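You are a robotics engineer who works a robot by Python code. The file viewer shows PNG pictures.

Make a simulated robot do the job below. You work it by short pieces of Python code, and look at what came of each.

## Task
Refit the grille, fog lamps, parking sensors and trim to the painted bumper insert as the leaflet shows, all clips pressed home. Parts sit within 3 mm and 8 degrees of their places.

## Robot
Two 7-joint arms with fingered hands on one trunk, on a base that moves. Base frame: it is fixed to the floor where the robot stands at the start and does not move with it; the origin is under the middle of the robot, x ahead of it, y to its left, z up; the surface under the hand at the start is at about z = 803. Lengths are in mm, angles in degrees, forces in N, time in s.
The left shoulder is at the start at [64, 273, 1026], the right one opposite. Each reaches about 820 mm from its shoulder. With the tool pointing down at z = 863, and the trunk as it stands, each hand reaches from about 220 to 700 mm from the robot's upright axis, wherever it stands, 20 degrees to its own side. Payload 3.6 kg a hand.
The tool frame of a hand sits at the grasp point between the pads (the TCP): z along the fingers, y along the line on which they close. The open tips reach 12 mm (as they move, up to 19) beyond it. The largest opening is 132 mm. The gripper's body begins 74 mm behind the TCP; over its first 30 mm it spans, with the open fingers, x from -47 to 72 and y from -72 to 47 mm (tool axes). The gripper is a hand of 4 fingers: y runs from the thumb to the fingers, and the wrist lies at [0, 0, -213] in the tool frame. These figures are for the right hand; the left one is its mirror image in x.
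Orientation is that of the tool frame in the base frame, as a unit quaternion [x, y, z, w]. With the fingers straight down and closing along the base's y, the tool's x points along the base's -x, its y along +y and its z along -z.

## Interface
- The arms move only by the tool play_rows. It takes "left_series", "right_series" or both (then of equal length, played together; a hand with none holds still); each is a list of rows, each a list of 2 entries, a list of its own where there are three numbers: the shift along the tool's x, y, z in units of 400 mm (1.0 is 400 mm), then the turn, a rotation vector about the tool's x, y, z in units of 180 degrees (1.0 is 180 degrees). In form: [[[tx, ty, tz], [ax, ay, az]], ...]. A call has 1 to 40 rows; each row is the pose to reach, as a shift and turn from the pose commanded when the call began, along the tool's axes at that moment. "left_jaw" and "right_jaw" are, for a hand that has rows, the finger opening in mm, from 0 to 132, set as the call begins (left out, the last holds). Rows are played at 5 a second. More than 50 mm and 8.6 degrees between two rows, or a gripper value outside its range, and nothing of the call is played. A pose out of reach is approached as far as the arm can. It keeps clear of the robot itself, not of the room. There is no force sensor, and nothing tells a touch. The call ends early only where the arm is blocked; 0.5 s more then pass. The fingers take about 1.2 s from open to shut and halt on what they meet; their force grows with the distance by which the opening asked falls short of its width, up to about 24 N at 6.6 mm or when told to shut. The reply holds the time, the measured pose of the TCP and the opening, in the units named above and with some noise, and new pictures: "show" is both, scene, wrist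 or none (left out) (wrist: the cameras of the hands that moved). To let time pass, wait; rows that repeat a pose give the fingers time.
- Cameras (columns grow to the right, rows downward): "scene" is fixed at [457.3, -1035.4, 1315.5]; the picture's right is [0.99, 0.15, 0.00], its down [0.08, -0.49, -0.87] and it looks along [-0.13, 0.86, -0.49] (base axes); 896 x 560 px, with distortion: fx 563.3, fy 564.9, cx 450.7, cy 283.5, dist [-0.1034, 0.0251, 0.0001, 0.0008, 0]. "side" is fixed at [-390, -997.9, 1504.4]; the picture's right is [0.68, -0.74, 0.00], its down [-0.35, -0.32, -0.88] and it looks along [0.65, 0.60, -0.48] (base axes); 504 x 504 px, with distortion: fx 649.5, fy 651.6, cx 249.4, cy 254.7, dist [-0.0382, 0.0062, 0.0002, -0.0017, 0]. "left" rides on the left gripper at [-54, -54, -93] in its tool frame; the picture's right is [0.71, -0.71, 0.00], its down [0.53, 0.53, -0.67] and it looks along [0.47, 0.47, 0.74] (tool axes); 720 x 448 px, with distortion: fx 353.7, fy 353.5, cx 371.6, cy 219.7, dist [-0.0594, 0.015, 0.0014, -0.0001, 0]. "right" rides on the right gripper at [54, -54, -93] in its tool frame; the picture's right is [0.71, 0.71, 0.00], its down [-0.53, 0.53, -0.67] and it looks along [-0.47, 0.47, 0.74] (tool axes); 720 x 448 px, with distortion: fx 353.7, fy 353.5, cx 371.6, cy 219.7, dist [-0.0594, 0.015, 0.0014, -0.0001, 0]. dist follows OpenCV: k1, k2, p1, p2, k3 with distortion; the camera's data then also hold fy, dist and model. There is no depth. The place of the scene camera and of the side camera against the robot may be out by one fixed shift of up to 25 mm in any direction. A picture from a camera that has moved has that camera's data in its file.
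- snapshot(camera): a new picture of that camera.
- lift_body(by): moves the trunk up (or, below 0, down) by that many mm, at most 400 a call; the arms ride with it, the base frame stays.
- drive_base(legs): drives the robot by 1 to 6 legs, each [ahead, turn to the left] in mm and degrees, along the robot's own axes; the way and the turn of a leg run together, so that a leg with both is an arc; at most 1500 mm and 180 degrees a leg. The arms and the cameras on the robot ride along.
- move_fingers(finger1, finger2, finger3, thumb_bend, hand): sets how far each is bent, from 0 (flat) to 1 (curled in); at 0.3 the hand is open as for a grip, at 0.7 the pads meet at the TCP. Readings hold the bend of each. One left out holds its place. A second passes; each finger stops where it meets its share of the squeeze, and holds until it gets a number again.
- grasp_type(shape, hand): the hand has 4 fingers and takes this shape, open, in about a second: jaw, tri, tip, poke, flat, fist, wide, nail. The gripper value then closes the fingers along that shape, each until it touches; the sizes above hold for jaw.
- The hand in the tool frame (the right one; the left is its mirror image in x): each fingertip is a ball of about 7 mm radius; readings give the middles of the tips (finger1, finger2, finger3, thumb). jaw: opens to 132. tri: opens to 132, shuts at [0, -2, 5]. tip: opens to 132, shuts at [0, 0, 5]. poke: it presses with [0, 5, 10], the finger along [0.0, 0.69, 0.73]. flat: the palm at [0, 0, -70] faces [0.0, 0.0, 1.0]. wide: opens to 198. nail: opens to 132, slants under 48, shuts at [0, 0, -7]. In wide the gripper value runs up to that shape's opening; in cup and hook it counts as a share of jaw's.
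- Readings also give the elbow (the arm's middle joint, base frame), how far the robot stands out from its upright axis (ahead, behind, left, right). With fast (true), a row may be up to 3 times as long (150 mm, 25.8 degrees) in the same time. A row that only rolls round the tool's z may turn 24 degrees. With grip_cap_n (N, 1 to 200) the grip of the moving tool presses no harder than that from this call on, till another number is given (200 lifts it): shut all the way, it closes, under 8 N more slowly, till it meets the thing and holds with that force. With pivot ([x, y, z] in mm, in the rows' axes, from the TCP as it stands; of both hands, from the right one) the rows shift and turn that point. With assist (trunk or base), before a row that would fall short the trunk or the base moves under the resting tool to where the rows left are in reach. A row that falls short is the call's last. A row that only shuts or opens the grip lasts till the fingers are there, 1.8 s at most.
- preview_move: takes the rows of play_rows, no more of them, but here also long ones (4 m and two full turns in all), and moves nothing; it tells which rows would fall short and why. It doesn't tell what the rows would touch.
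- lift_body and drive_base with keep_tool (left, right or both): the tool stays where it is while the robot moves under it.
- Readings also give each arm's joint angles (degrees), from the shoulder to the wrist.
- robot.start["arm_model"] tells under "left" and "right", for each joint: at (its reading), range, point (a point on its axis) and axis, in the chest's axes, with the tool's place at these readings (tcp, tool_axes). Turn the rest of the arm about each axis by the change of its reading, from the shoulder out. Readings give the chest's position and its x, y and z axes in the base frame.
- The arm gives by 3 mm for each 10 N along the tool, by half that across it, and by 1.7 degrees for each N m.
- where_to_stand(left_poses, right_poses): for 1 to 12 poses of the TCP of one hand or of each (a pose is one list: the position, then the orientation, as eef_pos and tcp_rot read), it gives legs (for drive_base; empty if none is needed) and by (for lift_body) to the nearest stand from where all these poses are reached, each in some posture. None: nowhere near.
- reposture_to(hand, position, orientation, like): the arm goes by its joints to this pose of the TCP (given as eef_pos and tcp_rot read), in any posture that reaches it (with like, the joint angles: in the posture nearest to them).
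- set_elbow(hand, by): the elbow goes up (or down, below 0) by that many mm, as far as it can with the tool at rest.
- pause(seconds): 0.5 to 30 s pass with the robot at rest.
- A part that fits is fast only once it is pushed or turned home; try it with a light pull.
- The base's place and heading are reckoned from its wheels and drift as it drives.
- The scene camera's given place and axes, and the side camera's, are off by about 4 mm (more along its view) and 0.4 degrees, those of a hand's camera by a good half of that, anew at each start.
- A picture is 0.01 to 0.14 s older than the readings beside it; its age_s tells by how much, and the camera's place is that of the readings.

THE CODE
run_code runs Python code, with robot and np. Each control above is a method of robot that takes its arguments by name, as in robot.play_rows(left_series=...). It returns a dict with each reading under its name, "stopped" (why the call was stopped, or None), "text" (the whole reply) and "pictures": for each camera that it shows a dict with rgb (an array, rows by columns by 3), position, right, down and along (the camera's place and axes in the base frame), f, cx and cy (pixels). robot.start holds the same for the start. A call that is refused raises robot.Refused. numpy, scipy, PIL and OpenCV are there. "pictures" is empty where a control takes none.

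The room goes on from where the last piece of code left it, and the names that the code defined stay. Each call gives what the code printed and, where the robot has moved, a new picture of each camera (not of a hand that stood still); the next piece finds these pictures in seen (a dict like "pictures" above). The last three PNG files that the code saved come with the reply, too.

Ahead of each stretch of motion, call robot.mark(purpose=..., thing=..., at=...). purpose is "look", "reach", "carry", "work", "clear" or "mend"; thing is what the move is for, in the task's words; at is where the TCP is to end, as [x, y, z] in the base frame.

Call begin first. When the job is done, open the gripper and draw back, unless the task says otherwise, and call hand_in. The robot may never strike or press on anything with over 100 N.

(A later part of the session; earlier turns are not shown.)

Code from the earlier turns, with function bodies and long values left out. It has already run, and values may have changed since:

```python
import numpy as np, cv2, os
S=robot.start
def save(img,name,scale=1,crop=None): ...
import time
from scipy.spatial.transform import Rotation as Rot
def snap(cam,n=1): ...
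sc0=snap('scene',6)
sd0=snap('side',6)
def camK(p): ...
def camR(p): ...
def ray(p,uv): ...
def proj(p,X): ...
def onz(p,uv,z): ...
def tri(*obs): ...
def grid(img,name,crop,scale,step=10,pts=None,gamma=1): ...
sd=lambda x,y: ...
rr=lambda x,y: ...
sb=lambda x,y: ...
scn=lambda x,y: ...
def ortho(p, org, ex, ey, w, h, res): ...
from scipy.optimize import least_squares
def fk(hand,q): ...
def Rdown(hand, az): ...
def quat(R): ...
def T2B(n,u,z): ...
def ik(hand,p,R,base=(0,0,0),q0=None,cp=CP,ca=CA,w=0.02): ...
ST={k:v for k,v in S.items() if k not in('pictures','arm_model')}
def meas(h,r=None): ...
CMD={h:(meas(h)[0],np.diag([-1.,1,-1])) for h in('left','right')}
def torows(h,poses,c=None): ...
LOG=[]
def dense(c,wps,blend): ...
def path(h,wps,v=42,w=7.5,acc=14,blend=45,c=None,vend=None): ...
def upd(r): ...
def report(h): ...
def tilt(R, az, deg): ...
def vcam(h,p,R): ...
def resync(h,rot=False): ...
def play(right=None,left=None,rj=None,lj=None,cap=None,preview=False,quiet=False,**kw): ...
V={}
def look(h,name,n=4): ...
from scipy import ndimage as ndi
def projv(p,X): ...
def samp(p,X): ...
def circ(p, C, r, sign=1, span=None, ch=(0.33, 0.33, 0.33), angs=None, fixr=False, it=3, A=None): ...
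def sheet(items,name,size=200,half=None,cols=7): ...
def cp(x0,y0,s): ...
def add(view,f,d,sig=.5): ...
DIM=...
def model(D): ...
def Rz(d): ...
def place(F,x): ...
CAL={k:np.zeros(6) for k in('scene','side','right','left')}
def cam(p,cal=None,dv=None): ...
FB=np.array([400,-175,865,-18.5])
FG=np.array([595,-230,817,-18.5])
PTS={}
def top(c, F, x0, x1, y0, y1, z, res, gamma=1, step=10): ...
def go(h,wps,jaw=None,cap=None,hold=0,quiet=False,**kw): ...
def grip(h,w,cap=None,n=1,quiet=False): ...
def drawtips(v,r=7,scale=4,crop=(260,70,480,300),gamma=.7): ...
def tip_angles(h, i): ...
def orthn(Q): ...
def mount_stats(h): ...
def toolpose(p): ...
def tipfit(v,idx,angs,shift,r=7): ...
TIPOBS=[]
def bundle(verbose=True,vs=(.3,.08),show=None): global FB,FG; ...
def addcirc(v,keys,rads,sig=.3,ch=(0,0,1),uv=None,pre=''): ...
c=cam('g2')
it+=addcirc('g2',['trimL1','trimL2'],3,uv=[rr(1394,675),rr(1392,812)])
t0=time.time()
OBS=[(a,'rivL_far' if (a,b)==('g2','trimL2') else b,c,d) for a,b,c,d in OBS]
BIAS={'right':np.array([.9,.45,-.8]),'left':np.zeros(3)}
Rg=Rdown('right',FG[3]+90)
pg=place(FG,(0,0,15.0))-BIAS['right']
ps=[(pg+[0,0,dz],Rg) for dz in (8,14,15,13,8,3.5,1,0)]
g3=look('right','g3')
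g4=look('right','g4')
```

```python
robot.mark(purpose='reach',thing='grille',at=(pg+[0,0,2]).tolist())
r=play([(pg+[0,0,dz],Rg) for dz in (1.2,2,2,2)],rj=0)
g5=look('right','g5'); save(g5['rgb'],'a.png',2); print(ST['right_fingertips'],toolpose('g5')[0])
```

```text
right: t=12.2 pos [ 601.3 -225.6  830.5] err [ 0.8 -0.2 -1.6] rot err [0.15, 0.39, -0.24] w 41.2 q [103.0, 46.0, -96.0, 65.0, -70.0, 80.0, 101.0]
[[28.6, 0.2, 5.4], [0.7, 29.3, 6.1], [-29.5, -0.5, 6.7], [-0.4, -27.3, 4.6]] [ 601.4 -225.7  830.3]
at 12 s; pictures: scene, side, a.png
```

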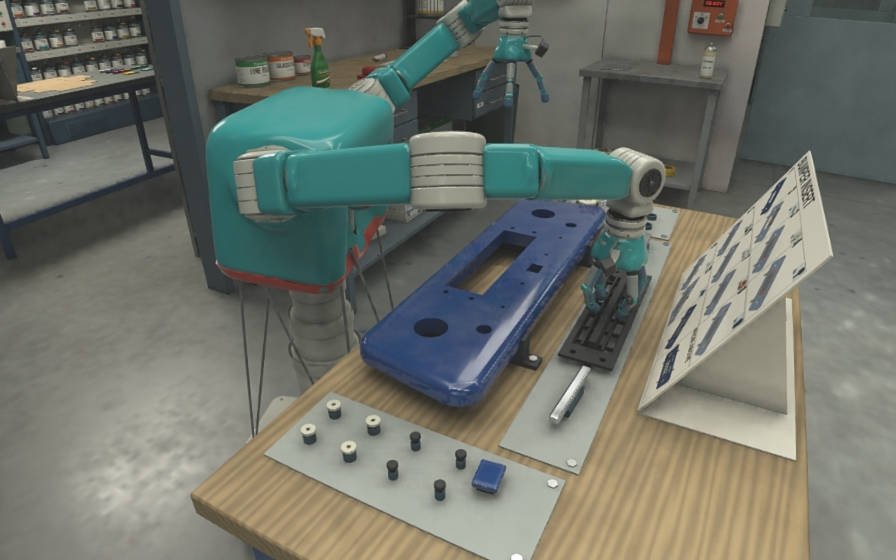

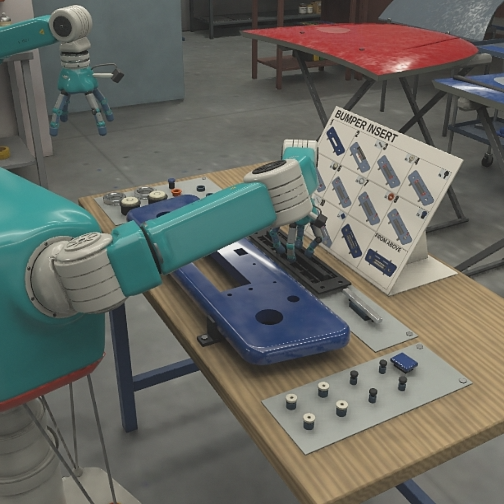

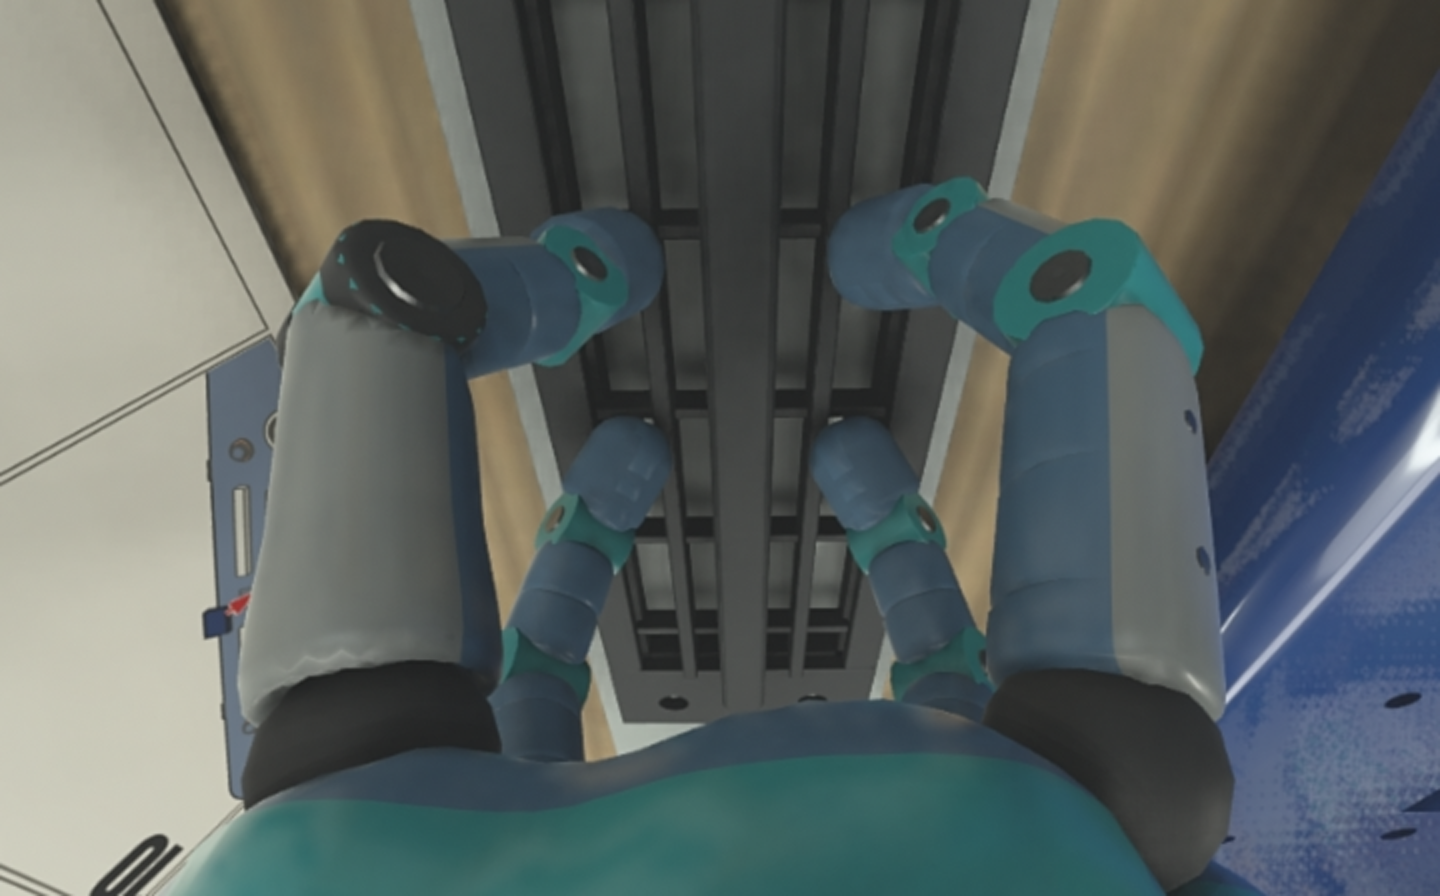

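```python
robot.mark(purpose='carry',thing='grille',at=(pg+[0,0,12]).tolist())
r=play([(pg+[0,0,dz],Rg) for dz in (4,7,10,12)])
g6=look('right','g6'); print(ST['right_fingertips'],toolpose('g6')[0])
save(np.hstack([g5['rgb'][:,220:520],g6['rgb'][:,220:520],np.clip(128+2*(g6['rgb'].astype(int)-g5['rgb']),0,255).astype(np.uint8)[:,220:520]]),'a.png',1.8)
```

```text
right: t=13.3 pos [ 600.6 -225.5  841.5] err [ 0.1 -0.1 -0.6] rot err [0.17, 0.28, -0.24] w 41.1 q [104.0, 46.0, -95.0, 65.0, -69.0, 82.0, 101.0]
[[28.6, 0.2, 5.4], [0.7, 29.3, 6.1], [-29.5, -0.5, 6.7], [-0.4, -27.3, 4.6]] [ 600.1 -225.4  841.5]
at 13 s; pictures: scene, right, side, a.png
```

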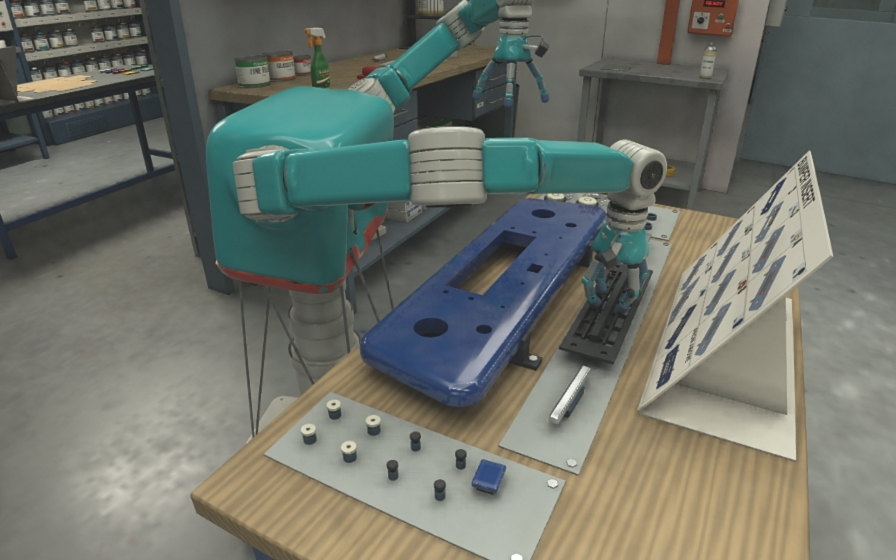

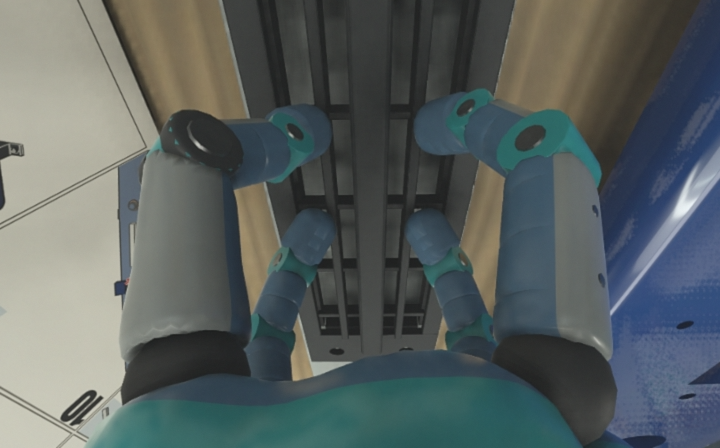

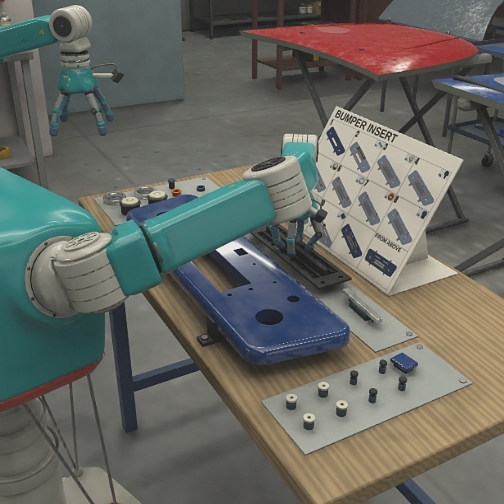

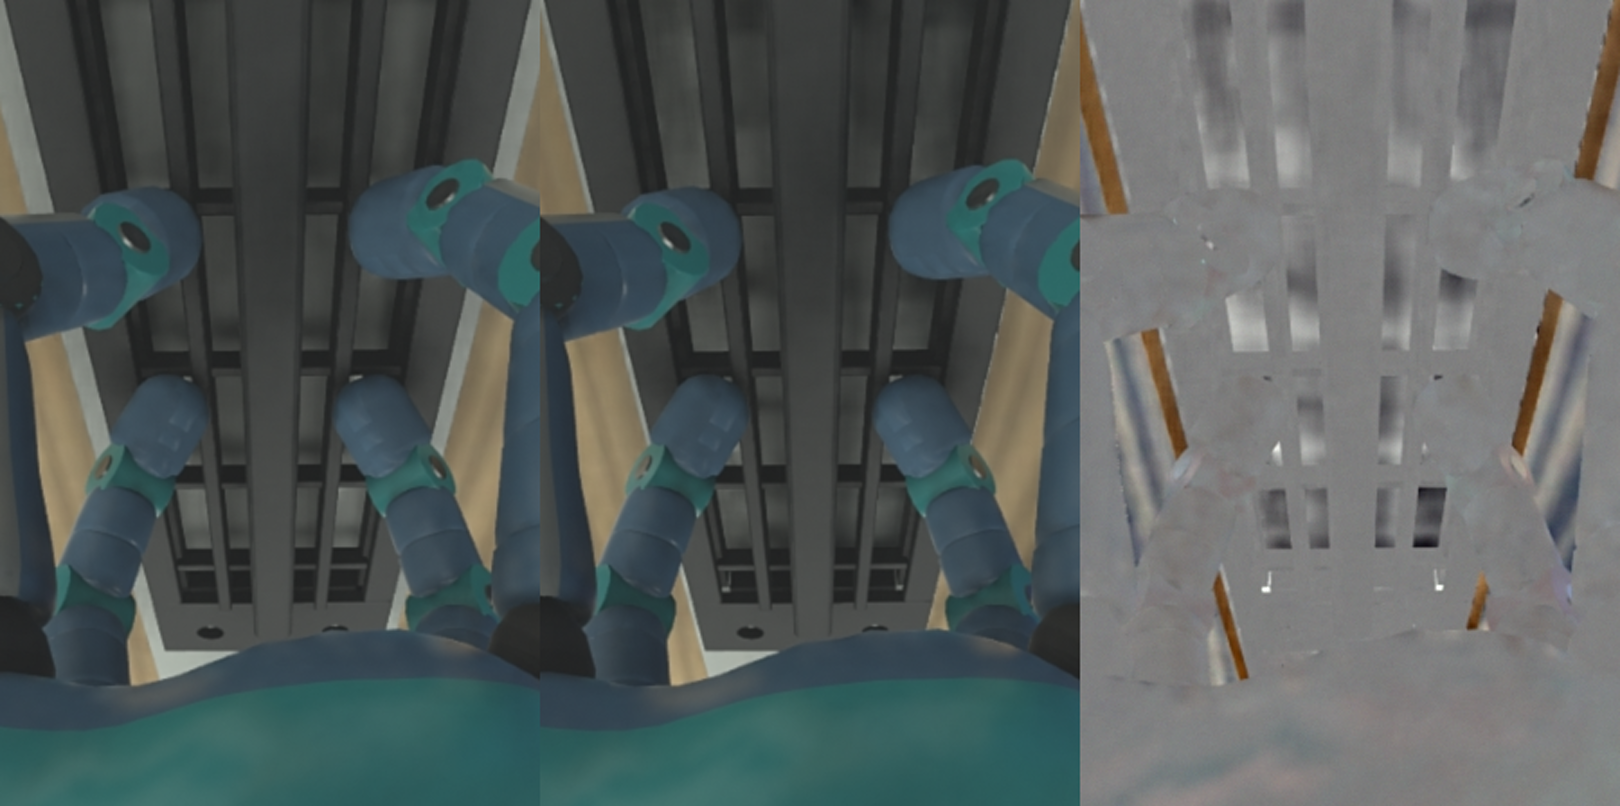

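```python
def edges(c,F,segs,span=2.5,ch=(.33,.33,.33)):
    # segs: (p0,p1,normal,sign) in frame F; returns measured offsets along the normal
    out=[]
    for p0,p1,nrm,sg in segs:
        L=np.linspace(p0,p1,15); rs=np.linspace(-span,span,61)
        X=L[:,None,:]+rs[None,:,None]*np.array(nrm,float)
        I=(samp(c,place(F,X.reshape(-1,3)).reshape(X.shape))@np.array(ch)).mean(0)
        G=ndi.gaussian_filter1d(I,1.5,order=1,mode='nearest');G=G*sg if sg else abs(G)
        j=G.argmax();W=np.clip(G-.5*G[j],0,None)*(abs(np.arange(61)-j)<12); out.append((W*rs).sum()/W.sum())
    return np.array(out)
gs=[((40,-50,0),(40,-30,0),(1,0,0),1),((-40,-50,0),(-40,-30,0),(-1,0,0),1),((40,5,0),(40,25,0),(1,0,0),1),((-40,5,0),(-40,25,0),(-1,0,0),1),((40,125,0),(40,148,0),(1,0,0),1),((-40,105,0),(-40,116,0),(-1,0,0),1),((25,152,0),(36,152,0),(0,1,0),1),((19,118,0),(28,118,0),(0,1,0),1),((-19,118,0),(-28,118,0),(0,1,0),1)]
for v in('g2','g3','g4'): print(v,np.round(edges(cam(v),FG,gs),2).tolist())
p4,R4=toolpose('g4'); print('grille in hand',Rz(FG[3]).T@(FG[:3]-p4),np.degrees(Rot.from_matrix(R4@Rg.T).as_rotvec()).round(2).tolist())
Rb=Rdown('right',FB[3]+90)
pb=place(FB,(0,0,3+15.5+15))-BIAS['right']; print(pb)
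ps=path('right',[(np.r_[CMD['right'][0][:2],912],Rg),(np.r_[pb[:2],912],Rb),(pb,Rb)],v=32,acc=9,blend=30)
robot.mark(purpose='carry',thing='grille',at=pb.tolist())
if play(ps,preview=True): r=play(ps)
g7=look('right','g7'); save(g7['rgb'],'a.png',2); print(ST['right_fingertips'],toolpose('g7')[0])
```

```text
code26:10: RuntimeWarning: invalid value encountered in scalar divide
  j=G.argmax();W=np.clip(G-.5*G[j],0,None)*(abs(np.arange(61)-j)<12); out.append((W*rs).sum()/W.sum())
g2 [-0.8, 0.87, -0.76, 0.76, -0.64, nan, -0.1, 0.69, 0.83]
g3 [-0.47, 0.2, -0.46, 0.13, -0.3, 0.08, -1.11, -0.42, -0.51]
g4 [-0.8, 0.66, -0.85, 0.65, -0.84, 0.71, 0.27, -0.17, 0.18]
grille in hand [  0.5   0.2 -15.6] [0.26, 0.13, -0.21]
[ 402.7 -158.3  893.1]
13 rows: every row is in reach
right: t=16.3 pos [ 403.  -157.9  893.7] err [0.3 0.4 0.6] rot err [-0.03, 0.11, 0.22] w 41.1 q [119.0, 60.0, -95.0, 116.0, -66.0, 76.0, 138.0]
[[28.6, 0.2, 5.4], [0.7, 29.3, 6.1], [-29.5, -0.5, 6.7], [-0.4, -27.3, 4.6]] [ 403.4 -157.7  893.7]
at 16 s; pictures: scene, right, side, a.png
```

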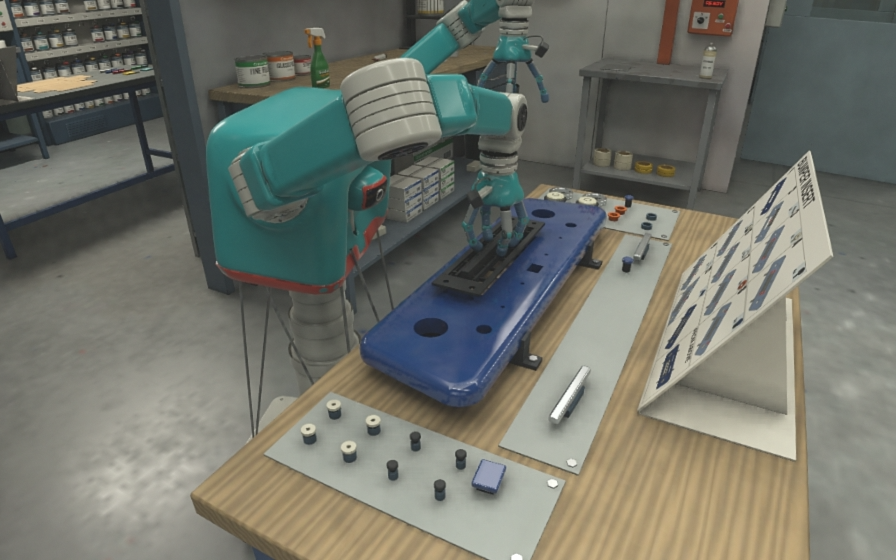

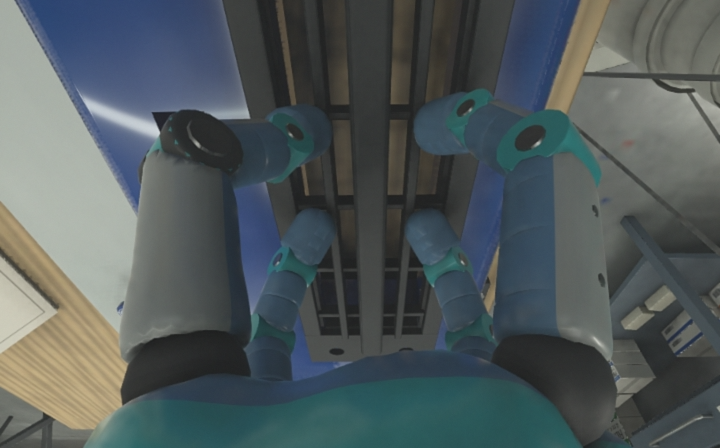

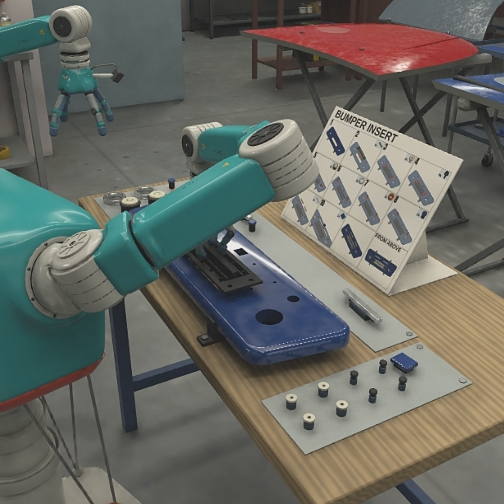

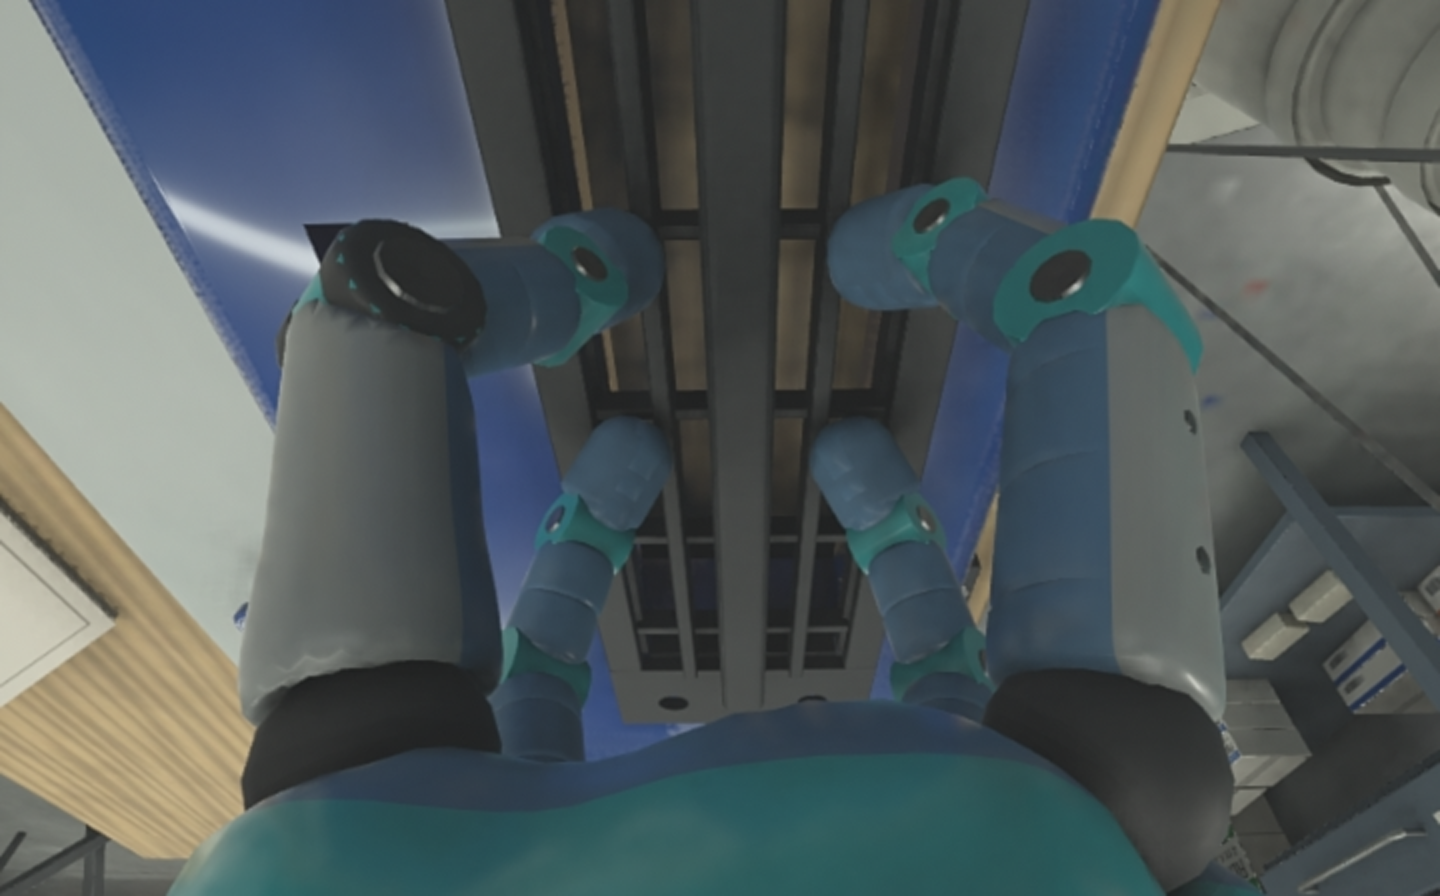

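```python
def fixed(name,which,n=6):
    p=snap(which,n);p['hand']=which;V[name]=p;return cam(p)
sc=fixed('sc7','scene');sdd=fixed('sd7','side')
p7,R7=toolpose('g7')
Fh=np.r_[p7+R7@R4.T@(place(FG,(-.73,.1,0))-p4),FG[3]+np.degrees(Rot.from_matrix(R7@R4.T).as_rotvec()[2])]
print('held grille rel bumper',Rz(FB[3]).T@(Fh[:3]-FB[:3]),Fh[3]-FB[3])
c=cam('g7'); print('tow corner',Rz(FB[3]).T@(onz(c,rr(303.5,225),FB[2])-FB[:3]),model(DIM)[0]['tRf'])
print(np.round(edges(c,FB,[((76,-14.1,0),(82,-14.1,0),(0,-1,0),1),((84.1,-12,0),(84.1,-6,0),(1,0,0),1)],ch=(0,0,1)),2))
B_,G_=model(DIM);it=[]
for cc,nmv in((sc,'sc'),(sdd,'sd')):
    for k in('g_Rn','g_Rf','g_Lf'):
        C,r_=circ(cc,place(Fh,G_[k]),4.5);it.append((cc,C,r_,nmv+k));print(nmv,k,Rz(FB[3]).T@(C-place(Fh,G_[k])))
sheet(it,'a.png',cols=6)
save(np.hstack([grid(sc['rgb'],'b.png',(420,210,560,310),6,pts=projv(sc,place(Fh,[G_[k] for k in G_]))),grid(sdd['rgb'],'b.png',(175,220,285,320),6,pts=projv(sdd,place(Fh,[G_[k] for k in G_])))]),'b.png')
```

```text
held grille rel bumper [-0.4  0.3 19.3] 0.3450928285141224
tow corner [ 85.2 -13.8   0. ] (np.float64(84.1044875396552), np.float64(-14.096539583039315), 0)
[-0.1  1.2]
sc g_Rn [ 0.1 -0.6  0. ]
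sc g_Rf [-0.2  0.1  0. ]
sc g_Lf [-0.5 -1.8  0. ]
sd g_Rn [-0.3 -0.9  0. ]
sd g_Rf [-0.1 -0.6  0. ]
sd g_Lf [-0.6 -2.9  0. ]
at 16 s; pictures: a.png, b.png
```

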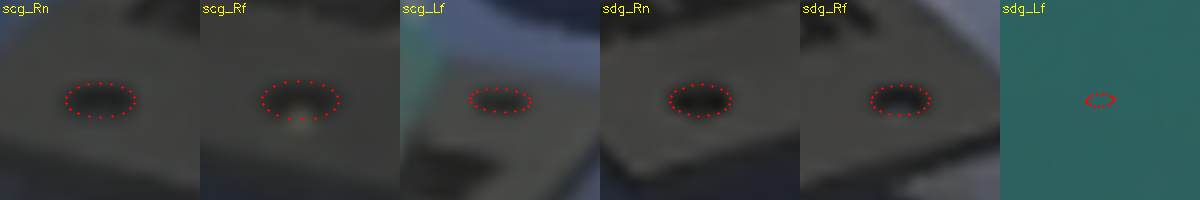

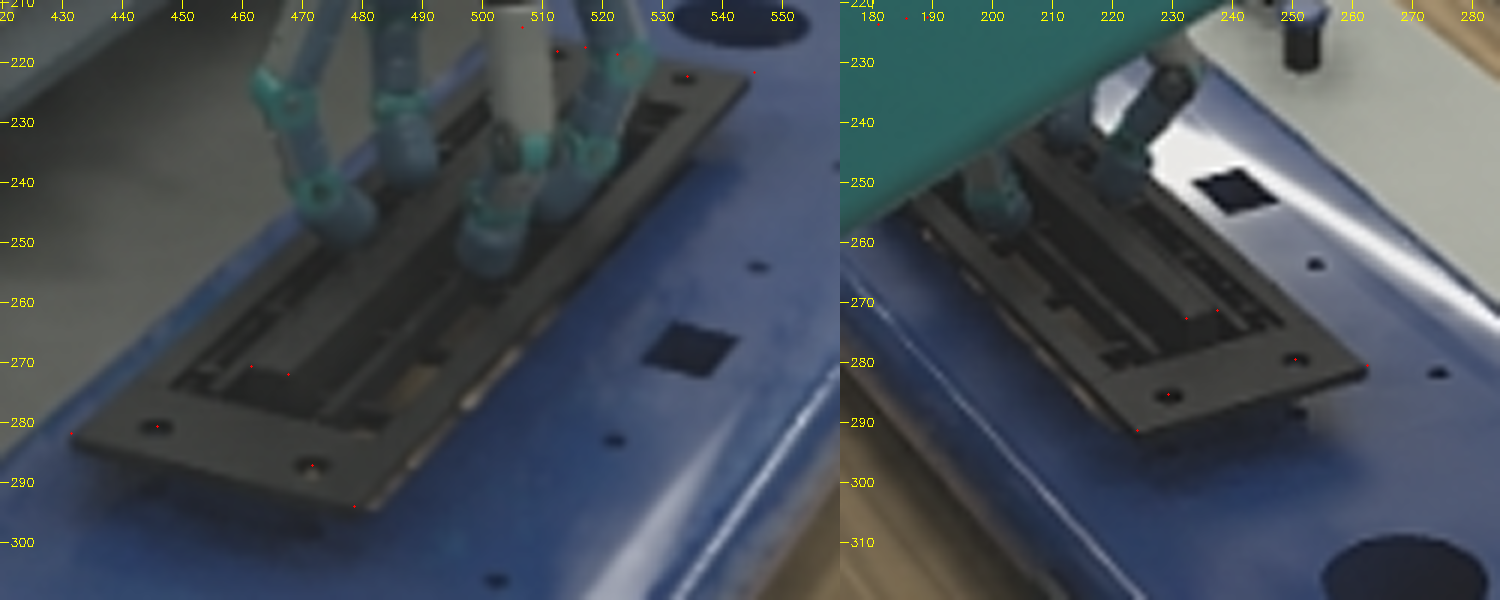

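```python
p0,R0=CMD['right']; R1=Rz(-.3)@R0; p1=p0+Rz(FB[3])@[.7,0,0]
robot.mark(purpose='carry',thing='grille',at=(p1-[0,0,19]).tolist())
r=play([(p1-[0,0,dz],R1) for dz in (2,5,8,11,14,17,19)])
g8=look('right','g8'); save(g8['rgb'],'a.png',2); p8,R8=toolpose('g8'); print(ST['right_fingertips'],p8,'plate top above bumper',p8[2]-15.6-FB[2])
```

```text
!! stopped in row 7 (right hand): the arm was blocked; the commanded pose is now the measured one {'stopped in row 7 (right hand)': 'the arm was blocked; the commanded pose is now the measured one'}
right: t=18.5 pos [ 405.  -156.2  882.1] err [1.6 2.3 8. ] rot err [0.0, 0.0, -0.07] w 27.3 q [118.0, 60.0, -95.0, 116.0, -67.0, 75.0, 139.0]
[[6.1, -0.4, -2.8], [-0.1, 6.4, -3.4], [-5.6, 0.5, -3.9], [0.0, -10.0, 0.3]] [ 405.5 -156.9  882.3] plate top above bumper 7.83185233321376
at 18 s; pictures: scene, right, side, a.png
```

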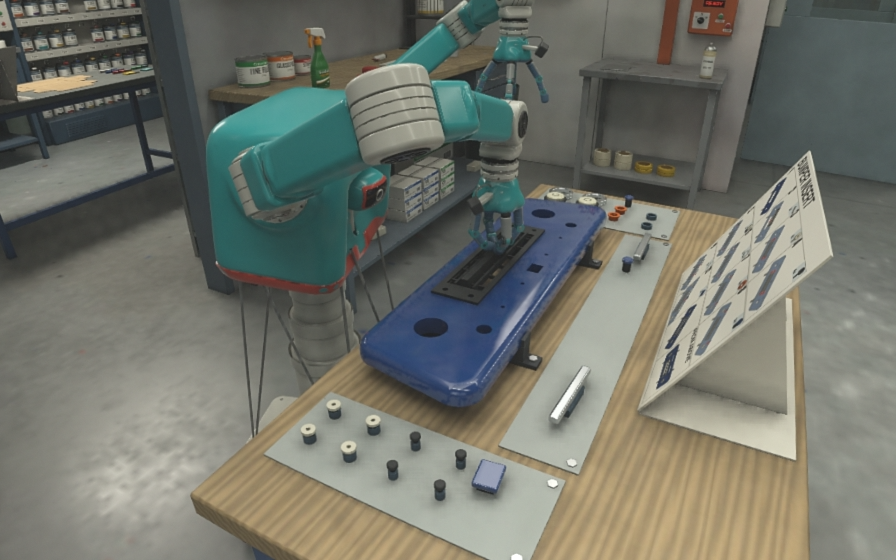

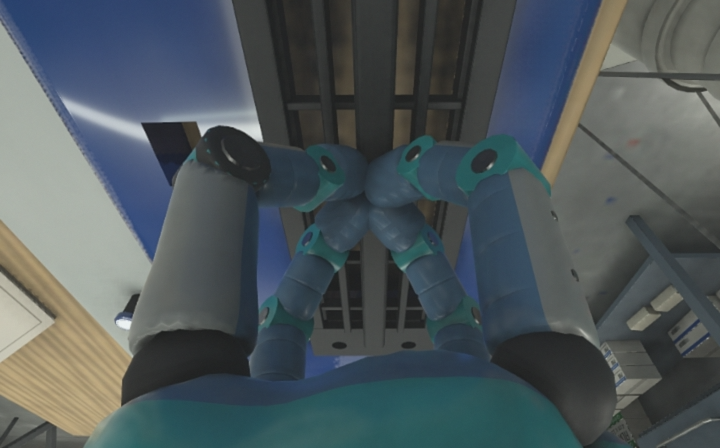

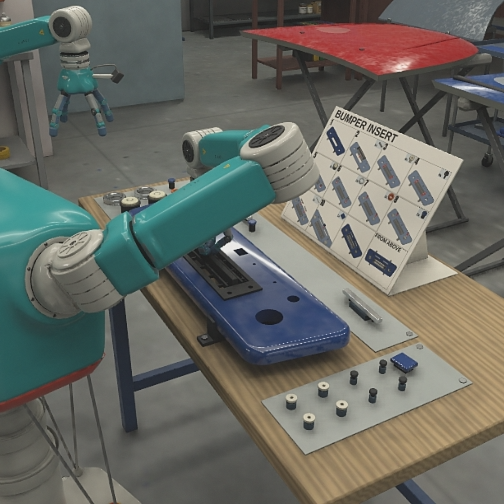

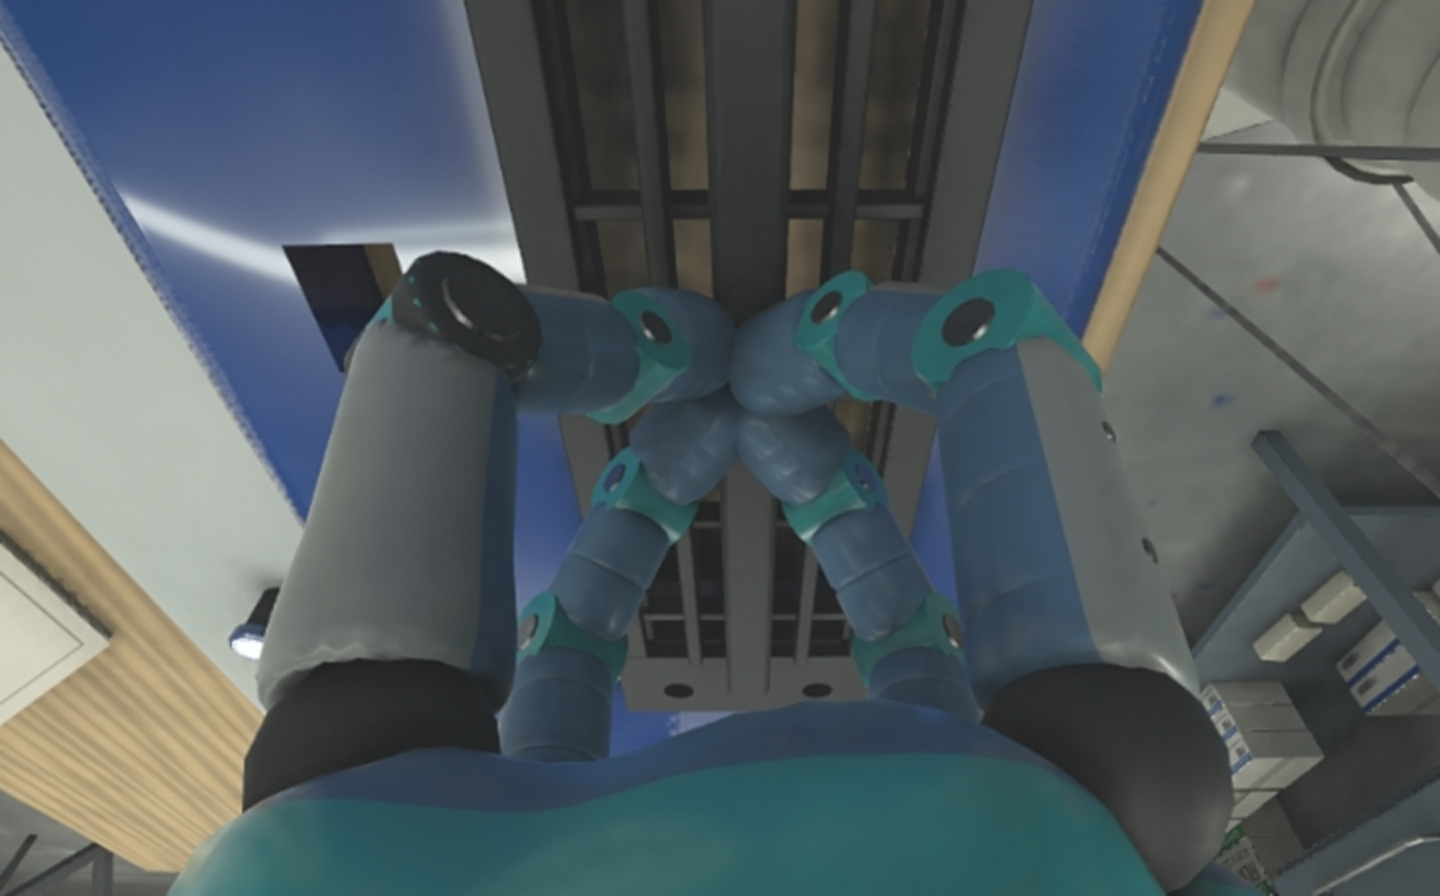

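```python
print(LOG[-1]['text'][:900])
def play(right=None,left=None,rj=None,lj=None,cap=None,preview=False,quiet=False,**kw):
    n=max(len(x) for x in (right,left) if x)
    for h,ps,j in (('right',right,rj),('left',left,lj)):
        if ps:
            kw[h+'_series']=torows(h,list(ps)+[ps[-1]]*(n-len(ps)))
            if j is not None and not preview: kw[h+'_jaw']=j
    if preview:
        r=robot.preview_move(**kw); t=[l for l in r['text'].split('\n') if 'fingertips' not in l]; ok='every row is in reach' in r['text']
        if not ok or not quiet: print(n,'rows:',' '.join(t)[:400])
        return ok
    if cap is not None: kw['grip_cap_n']=cap
    r=robot.play_rows(**kw); upd(r); LOG.append(r)
    extra=[k for k in r if k not in S and k!='pictures' and 'joints allow' not in k]
    if r['stopped'] or extra: print('!!',r['stopped'],{k:r[k] for k in extra})
    for h,ps in (('right',right),('left',left)):
        if ps:
            CMD[h]=ps[-1]
            if not quiet or r['stopped']: report(h)
            if r['stopped']: CMD[h]=meas(h)
    return r
CMD['right']=meas('right')
sc=fixed('sc8','scene');sdd=fixed('sd8','side')
Fs=FB+[0,0,3,0];it=[];ob={}
for cc,nmv,ks in((sc,'sc',('g_Rn','g_Rf','g_Lf')),(sdd,'sd',('g_Rn','g_Rf')),(cam('g8'),'g8',('g_Ln','g_Lf'))):
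    for k in ks:
        C,r_=circ(cc,place(Fs,G_[k]),4.5,span=4);it.append((cc,C,r_,nmv+k));print(nmv,k,Rz(FB[3]).T@(C-place(Fs,G_[k])));ob.setdefault(k,[]).append((cc,projv(cc,C)[0]))
for k,o in ob.items():
    if len(o)>1: X,e=tri(*o);print(k,Rz(FB[3]).T@(X-place(FB,G_[k])),e)
sheet(it,'a.png',cols=7)
save(np.hstack([grid(sc['rgb'],'b.png',(420,210,560,310),6,pts=projv(sc,place(Fs,[G_[k] for k in G_]))),grid(sdd['rgb'],'b.png',(175,220,285,320),6,pts=projv(sdd,place(Fs,[G_[k] for k in G_])))]),'b.png')
save(top(cam('g8'),Fs,-50,50,-70,160,0,.16,.7),'c.png')
```

```text
t: 18.5
left_eef_pos: [397.4, 230.6, 1060.1]
left_tcp_rot: [0.001, 1.0, 0.0, 0.0]
left_width: 131.9
left_shape: jaw
left_bend: [0.3, 0.3, 0.3, 0.3]
left_fingertips: [[-73.1, -0.4, 5.1], [0.2, 73.3, 5.2], [73.2, 0.1, 4.8], [0.5, -72.9, 5.1]]
left_joint angles: [122.6, 71.3, -75.4, 103.2, -55.0, 104.8, -26.4]
left_elbow: [255.6, 466.3, 1185.2]
right_eef_pos: [405.0, -156.2, 882.1]
right_tcp_rot: [-0.224, 0.975, 0.0, 0.0]
right_width: 27.3
right_shape: jaw
right_bend: [0.73, 0.74, 0.73, 0.63]
right_fingertips: [[6.1, -0.4, -2.8], [-0.1, 6.4, -3.4], [-5.6, 0.5, -3.9], [0.0, -10.0, 0.3]]
right_joint angles: [117.9, 59.8, -95.3, 116.5, -67.4, 74.8, 138.9]
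right_elbow: [305.4, -422.2, 1161.4]
right joints allow a turn about the tool's z of: [60.0, -310.0]
trunk travel left (down, up): [-275.0, 400.0]
robot x, y, heading: [-0.9, 3.6, -0.1]
stands out: [478.0, 261.0, 531.0, 492.0]
chest position:
sc g_Rn [-2.4  2.2  0. ]
sc g_Rf [-2.4  2.8  0. ]
sc g_Lf [-1.9  3.   0. ]
sd g_Rn [0.6 1.8 0. ]
sd g_Rf [0.7 1.8 0. ]
g8 g_Ln [-0.4  3.1  0. ]
g8 g_Lf [0.4 2.9 0. ]
g_Rn [-0.8 -0.9  4.9] [array([-0.,  0.]), array([-0., -0.])]
g_Rf [-0.8 -0.8  5.1] [array([-0. ,  0.1]), array([-0. , -0.1])]
g_Lf [-0.2 -2.2  5.6] [array([ 0. , -0.1]), array([ 0. , -0.3])]
at 18 s; pictures: a.png, b.png, c.png
```

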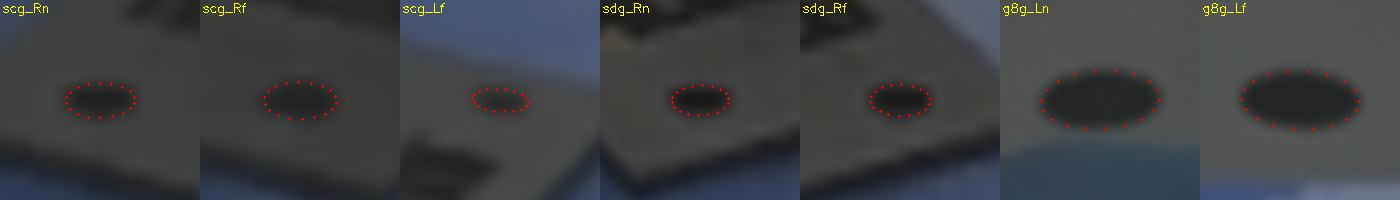

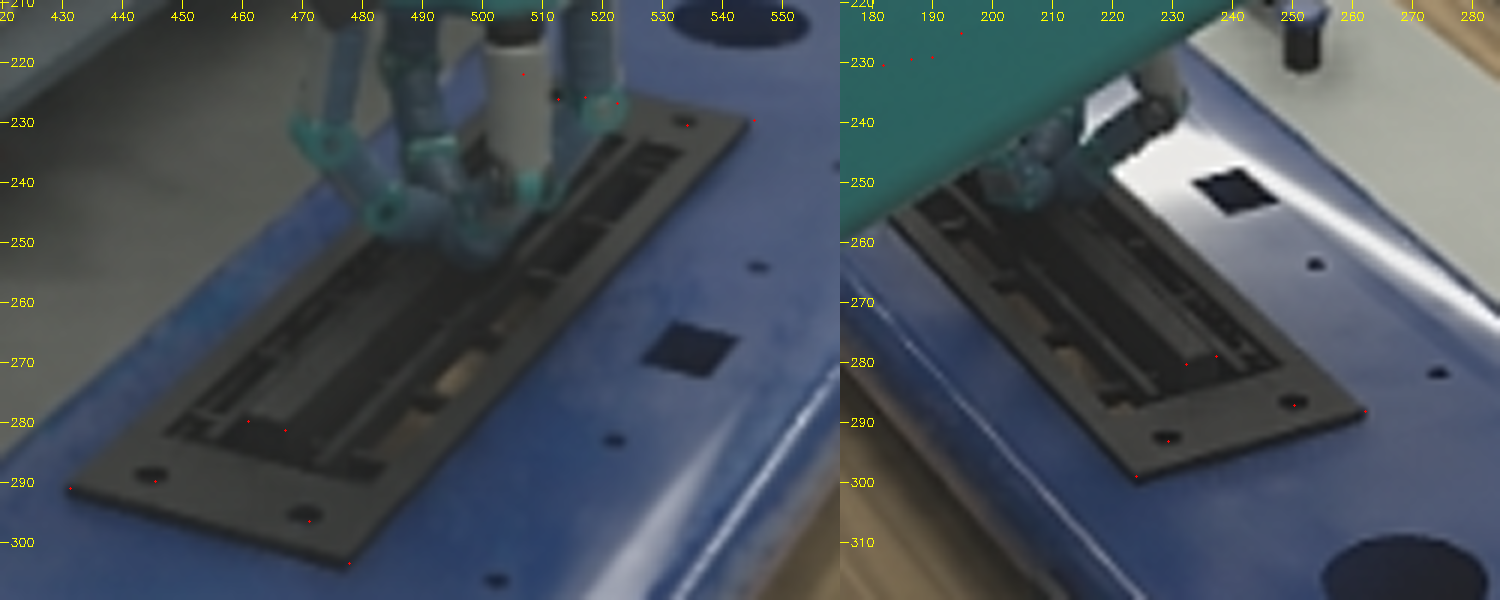

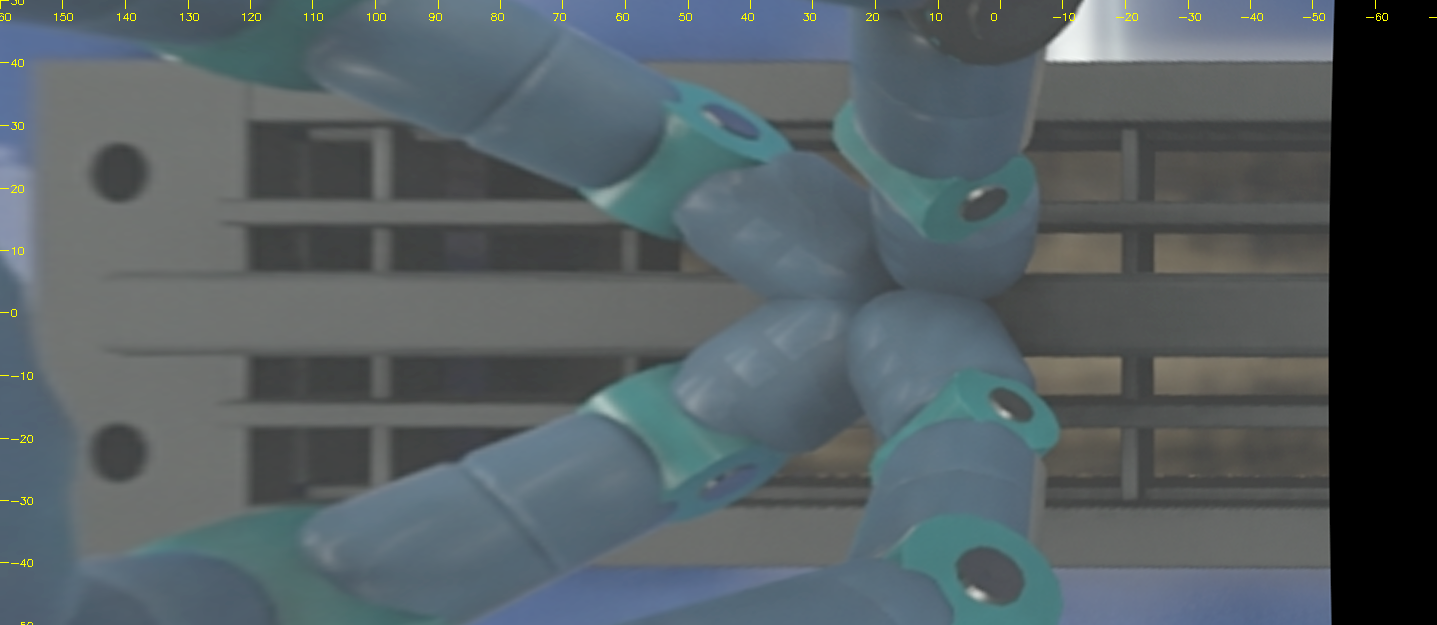

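```python
def shift(a,b,box,mask=None):
    # sub-pixel shift of picture b against a inside box
    x0,y0,x1,y1=box
    A=a['rgb'][y0:y1,x0:x1].astype(np.float32).mean(2);Bm=b['rgb'][y0:y1,x0:x1].astype(np.float32).mean(2)
    W=np.eye(2,3,dtype=np.float32)
    try: cc,W=cv2.findTransformECC(A,Bm,W,cv2.MOTION_TRANSLATION,(3,100,1e-6),None,1)
    except cv2.error: return None
    return np.round(W[:,2].astype(float),2).tolist(),round(cc,3)
p0=CMD['right'][0].copy();R1=CMD['right'][1]
robot.mark(purpose='work',thing='grille',at=(p0-[0,0,3]).tolist())
r=play([(p0-[0,0,dz],R1) for dz in (3,6,9,11)])
g9=look('right','g9'); print(ST['right_fingertips'],toolpose('g9')[0])
sc9=fixed('sc9','scene');sd9=fixed('sd9','side')
print(shift(sc,sc9,(428,283,486,308)),shift(sdd,sd9,(222,280,265,302)),shift(sc,sc9,(525,222,548,238)),shift(sc,sc9,(525,260,545,276)))
```

```text
right: t=19.6 pos [ 405.5 -156.4  881.9] err [ 0.5 -0.2 10.8] rot err [0.13, -0.56, 0.14] w 23.8 q [118.0, 60.0, -95.0, 117.0, -68.0, 74.0, 139.0]
[[6.1, -0.4, -2.8], [-0.1, 4.9, -3.6], [-5.6, 0.5, -3.9], [0.7, -10.2, 1.2]] [ 405.9 -157.5  882.9]
([-0.09, 0.0], 0.992) ([0.01, -0.03], 0.997) ([-0.01, -0.05], 0.995) ([0.0, -0.01], 0.999)
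at 20 s; pictures: scene, right, side
```

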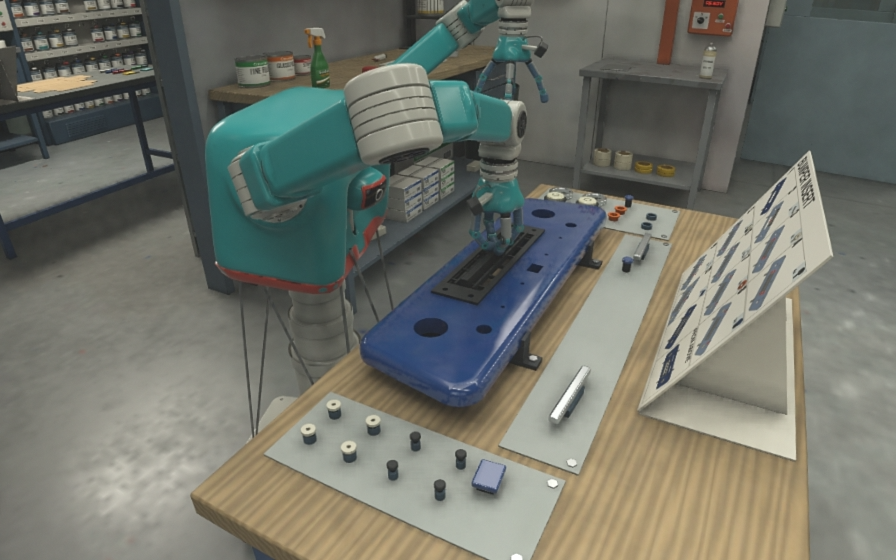

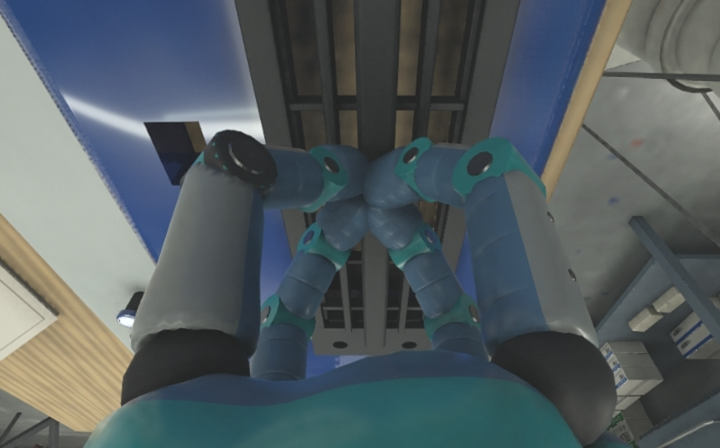

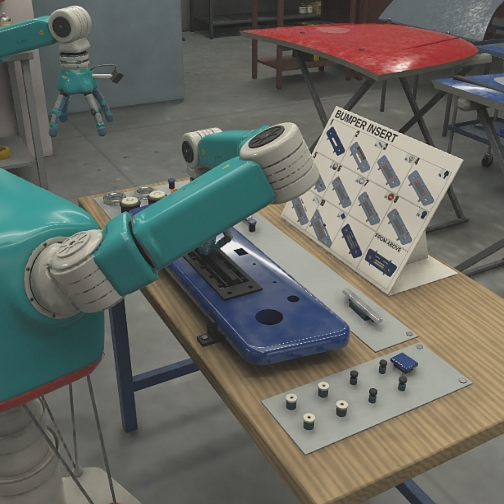

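```python
for k in ['b1','b2','b3','b4','p1','p2','p3','p4']: print(k,PTS[k],Rz(FB[3]).T@(PTS[k]-FB[:3]))
AZ=FB[3]+135; RR=Rdown('right',AZ)
ph=PTS['b4']+[0,0,36]
p0,R0=CMD['right']
ps=[(p0+[0,0,16],R0)]+path('right',[(p0+[0,0,55],R0),(np.r_[ph[:2],925],RR),(ph,RR)],c=(p0+[0,0,16],R0),blend=60)
robot.mark(purpose='reach',thing='clip body 1',at=ph.tolist())
if play(ps,preview=True): r=play(ps,rj=42)
h1=look('right','h1'); save(h1['rgb'],'a.png',2); print(ST['right_fingertips'],toolpose('h1')[0])
grid(h1['rgb'],'b.png',(300,90,450,240),8)
```

```text
b1 [ 232.8 -517.6  821. ] [ -46.  -395.6  -37.9]
b2 [ 216.6 -564.8  820.9] [ -46.2 -445.5  -37.9]
b3 [ 289.6 -536.2  820.7] [  13.7 -395.   -38.1]
b4 [ 273.7 -584.   821. ] [  14.  -445.3  -37.9]
p1 [ 346.5 -555.4  822.6] [  73.7 -394.9  -36.2]
p2 [ 330.4 -603.3  823. ] [  73.9 -445.3  -35.8]
p3 [ 403.  -574.8  822.2] [ 133.5 -395.1  -36.6]
p4 [ 387.1 -622.8  823.3] [ 133.9 -445.5  -35.5]
17 rows: every row is in reach
right: t=23.3 pos [ 273.5 -584.8  853.3] err [-0.2 -0.8 -3.7] rot err [0.16, -0.03, -0.05] w 42.4 q [109.0, 130.0, -107.0, 114.0, -80.0, 86.0, 22.0]
[[27.9, -0.2, 5.2], [0.6, 28.0, 4.6], [-28.1, -0.1, 5.8], [-0.1, -27.7, 5.4]] [ 273.  -585.5  852.4]
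at 23 s; pictures: scene, right, side, a.png, b.png
```

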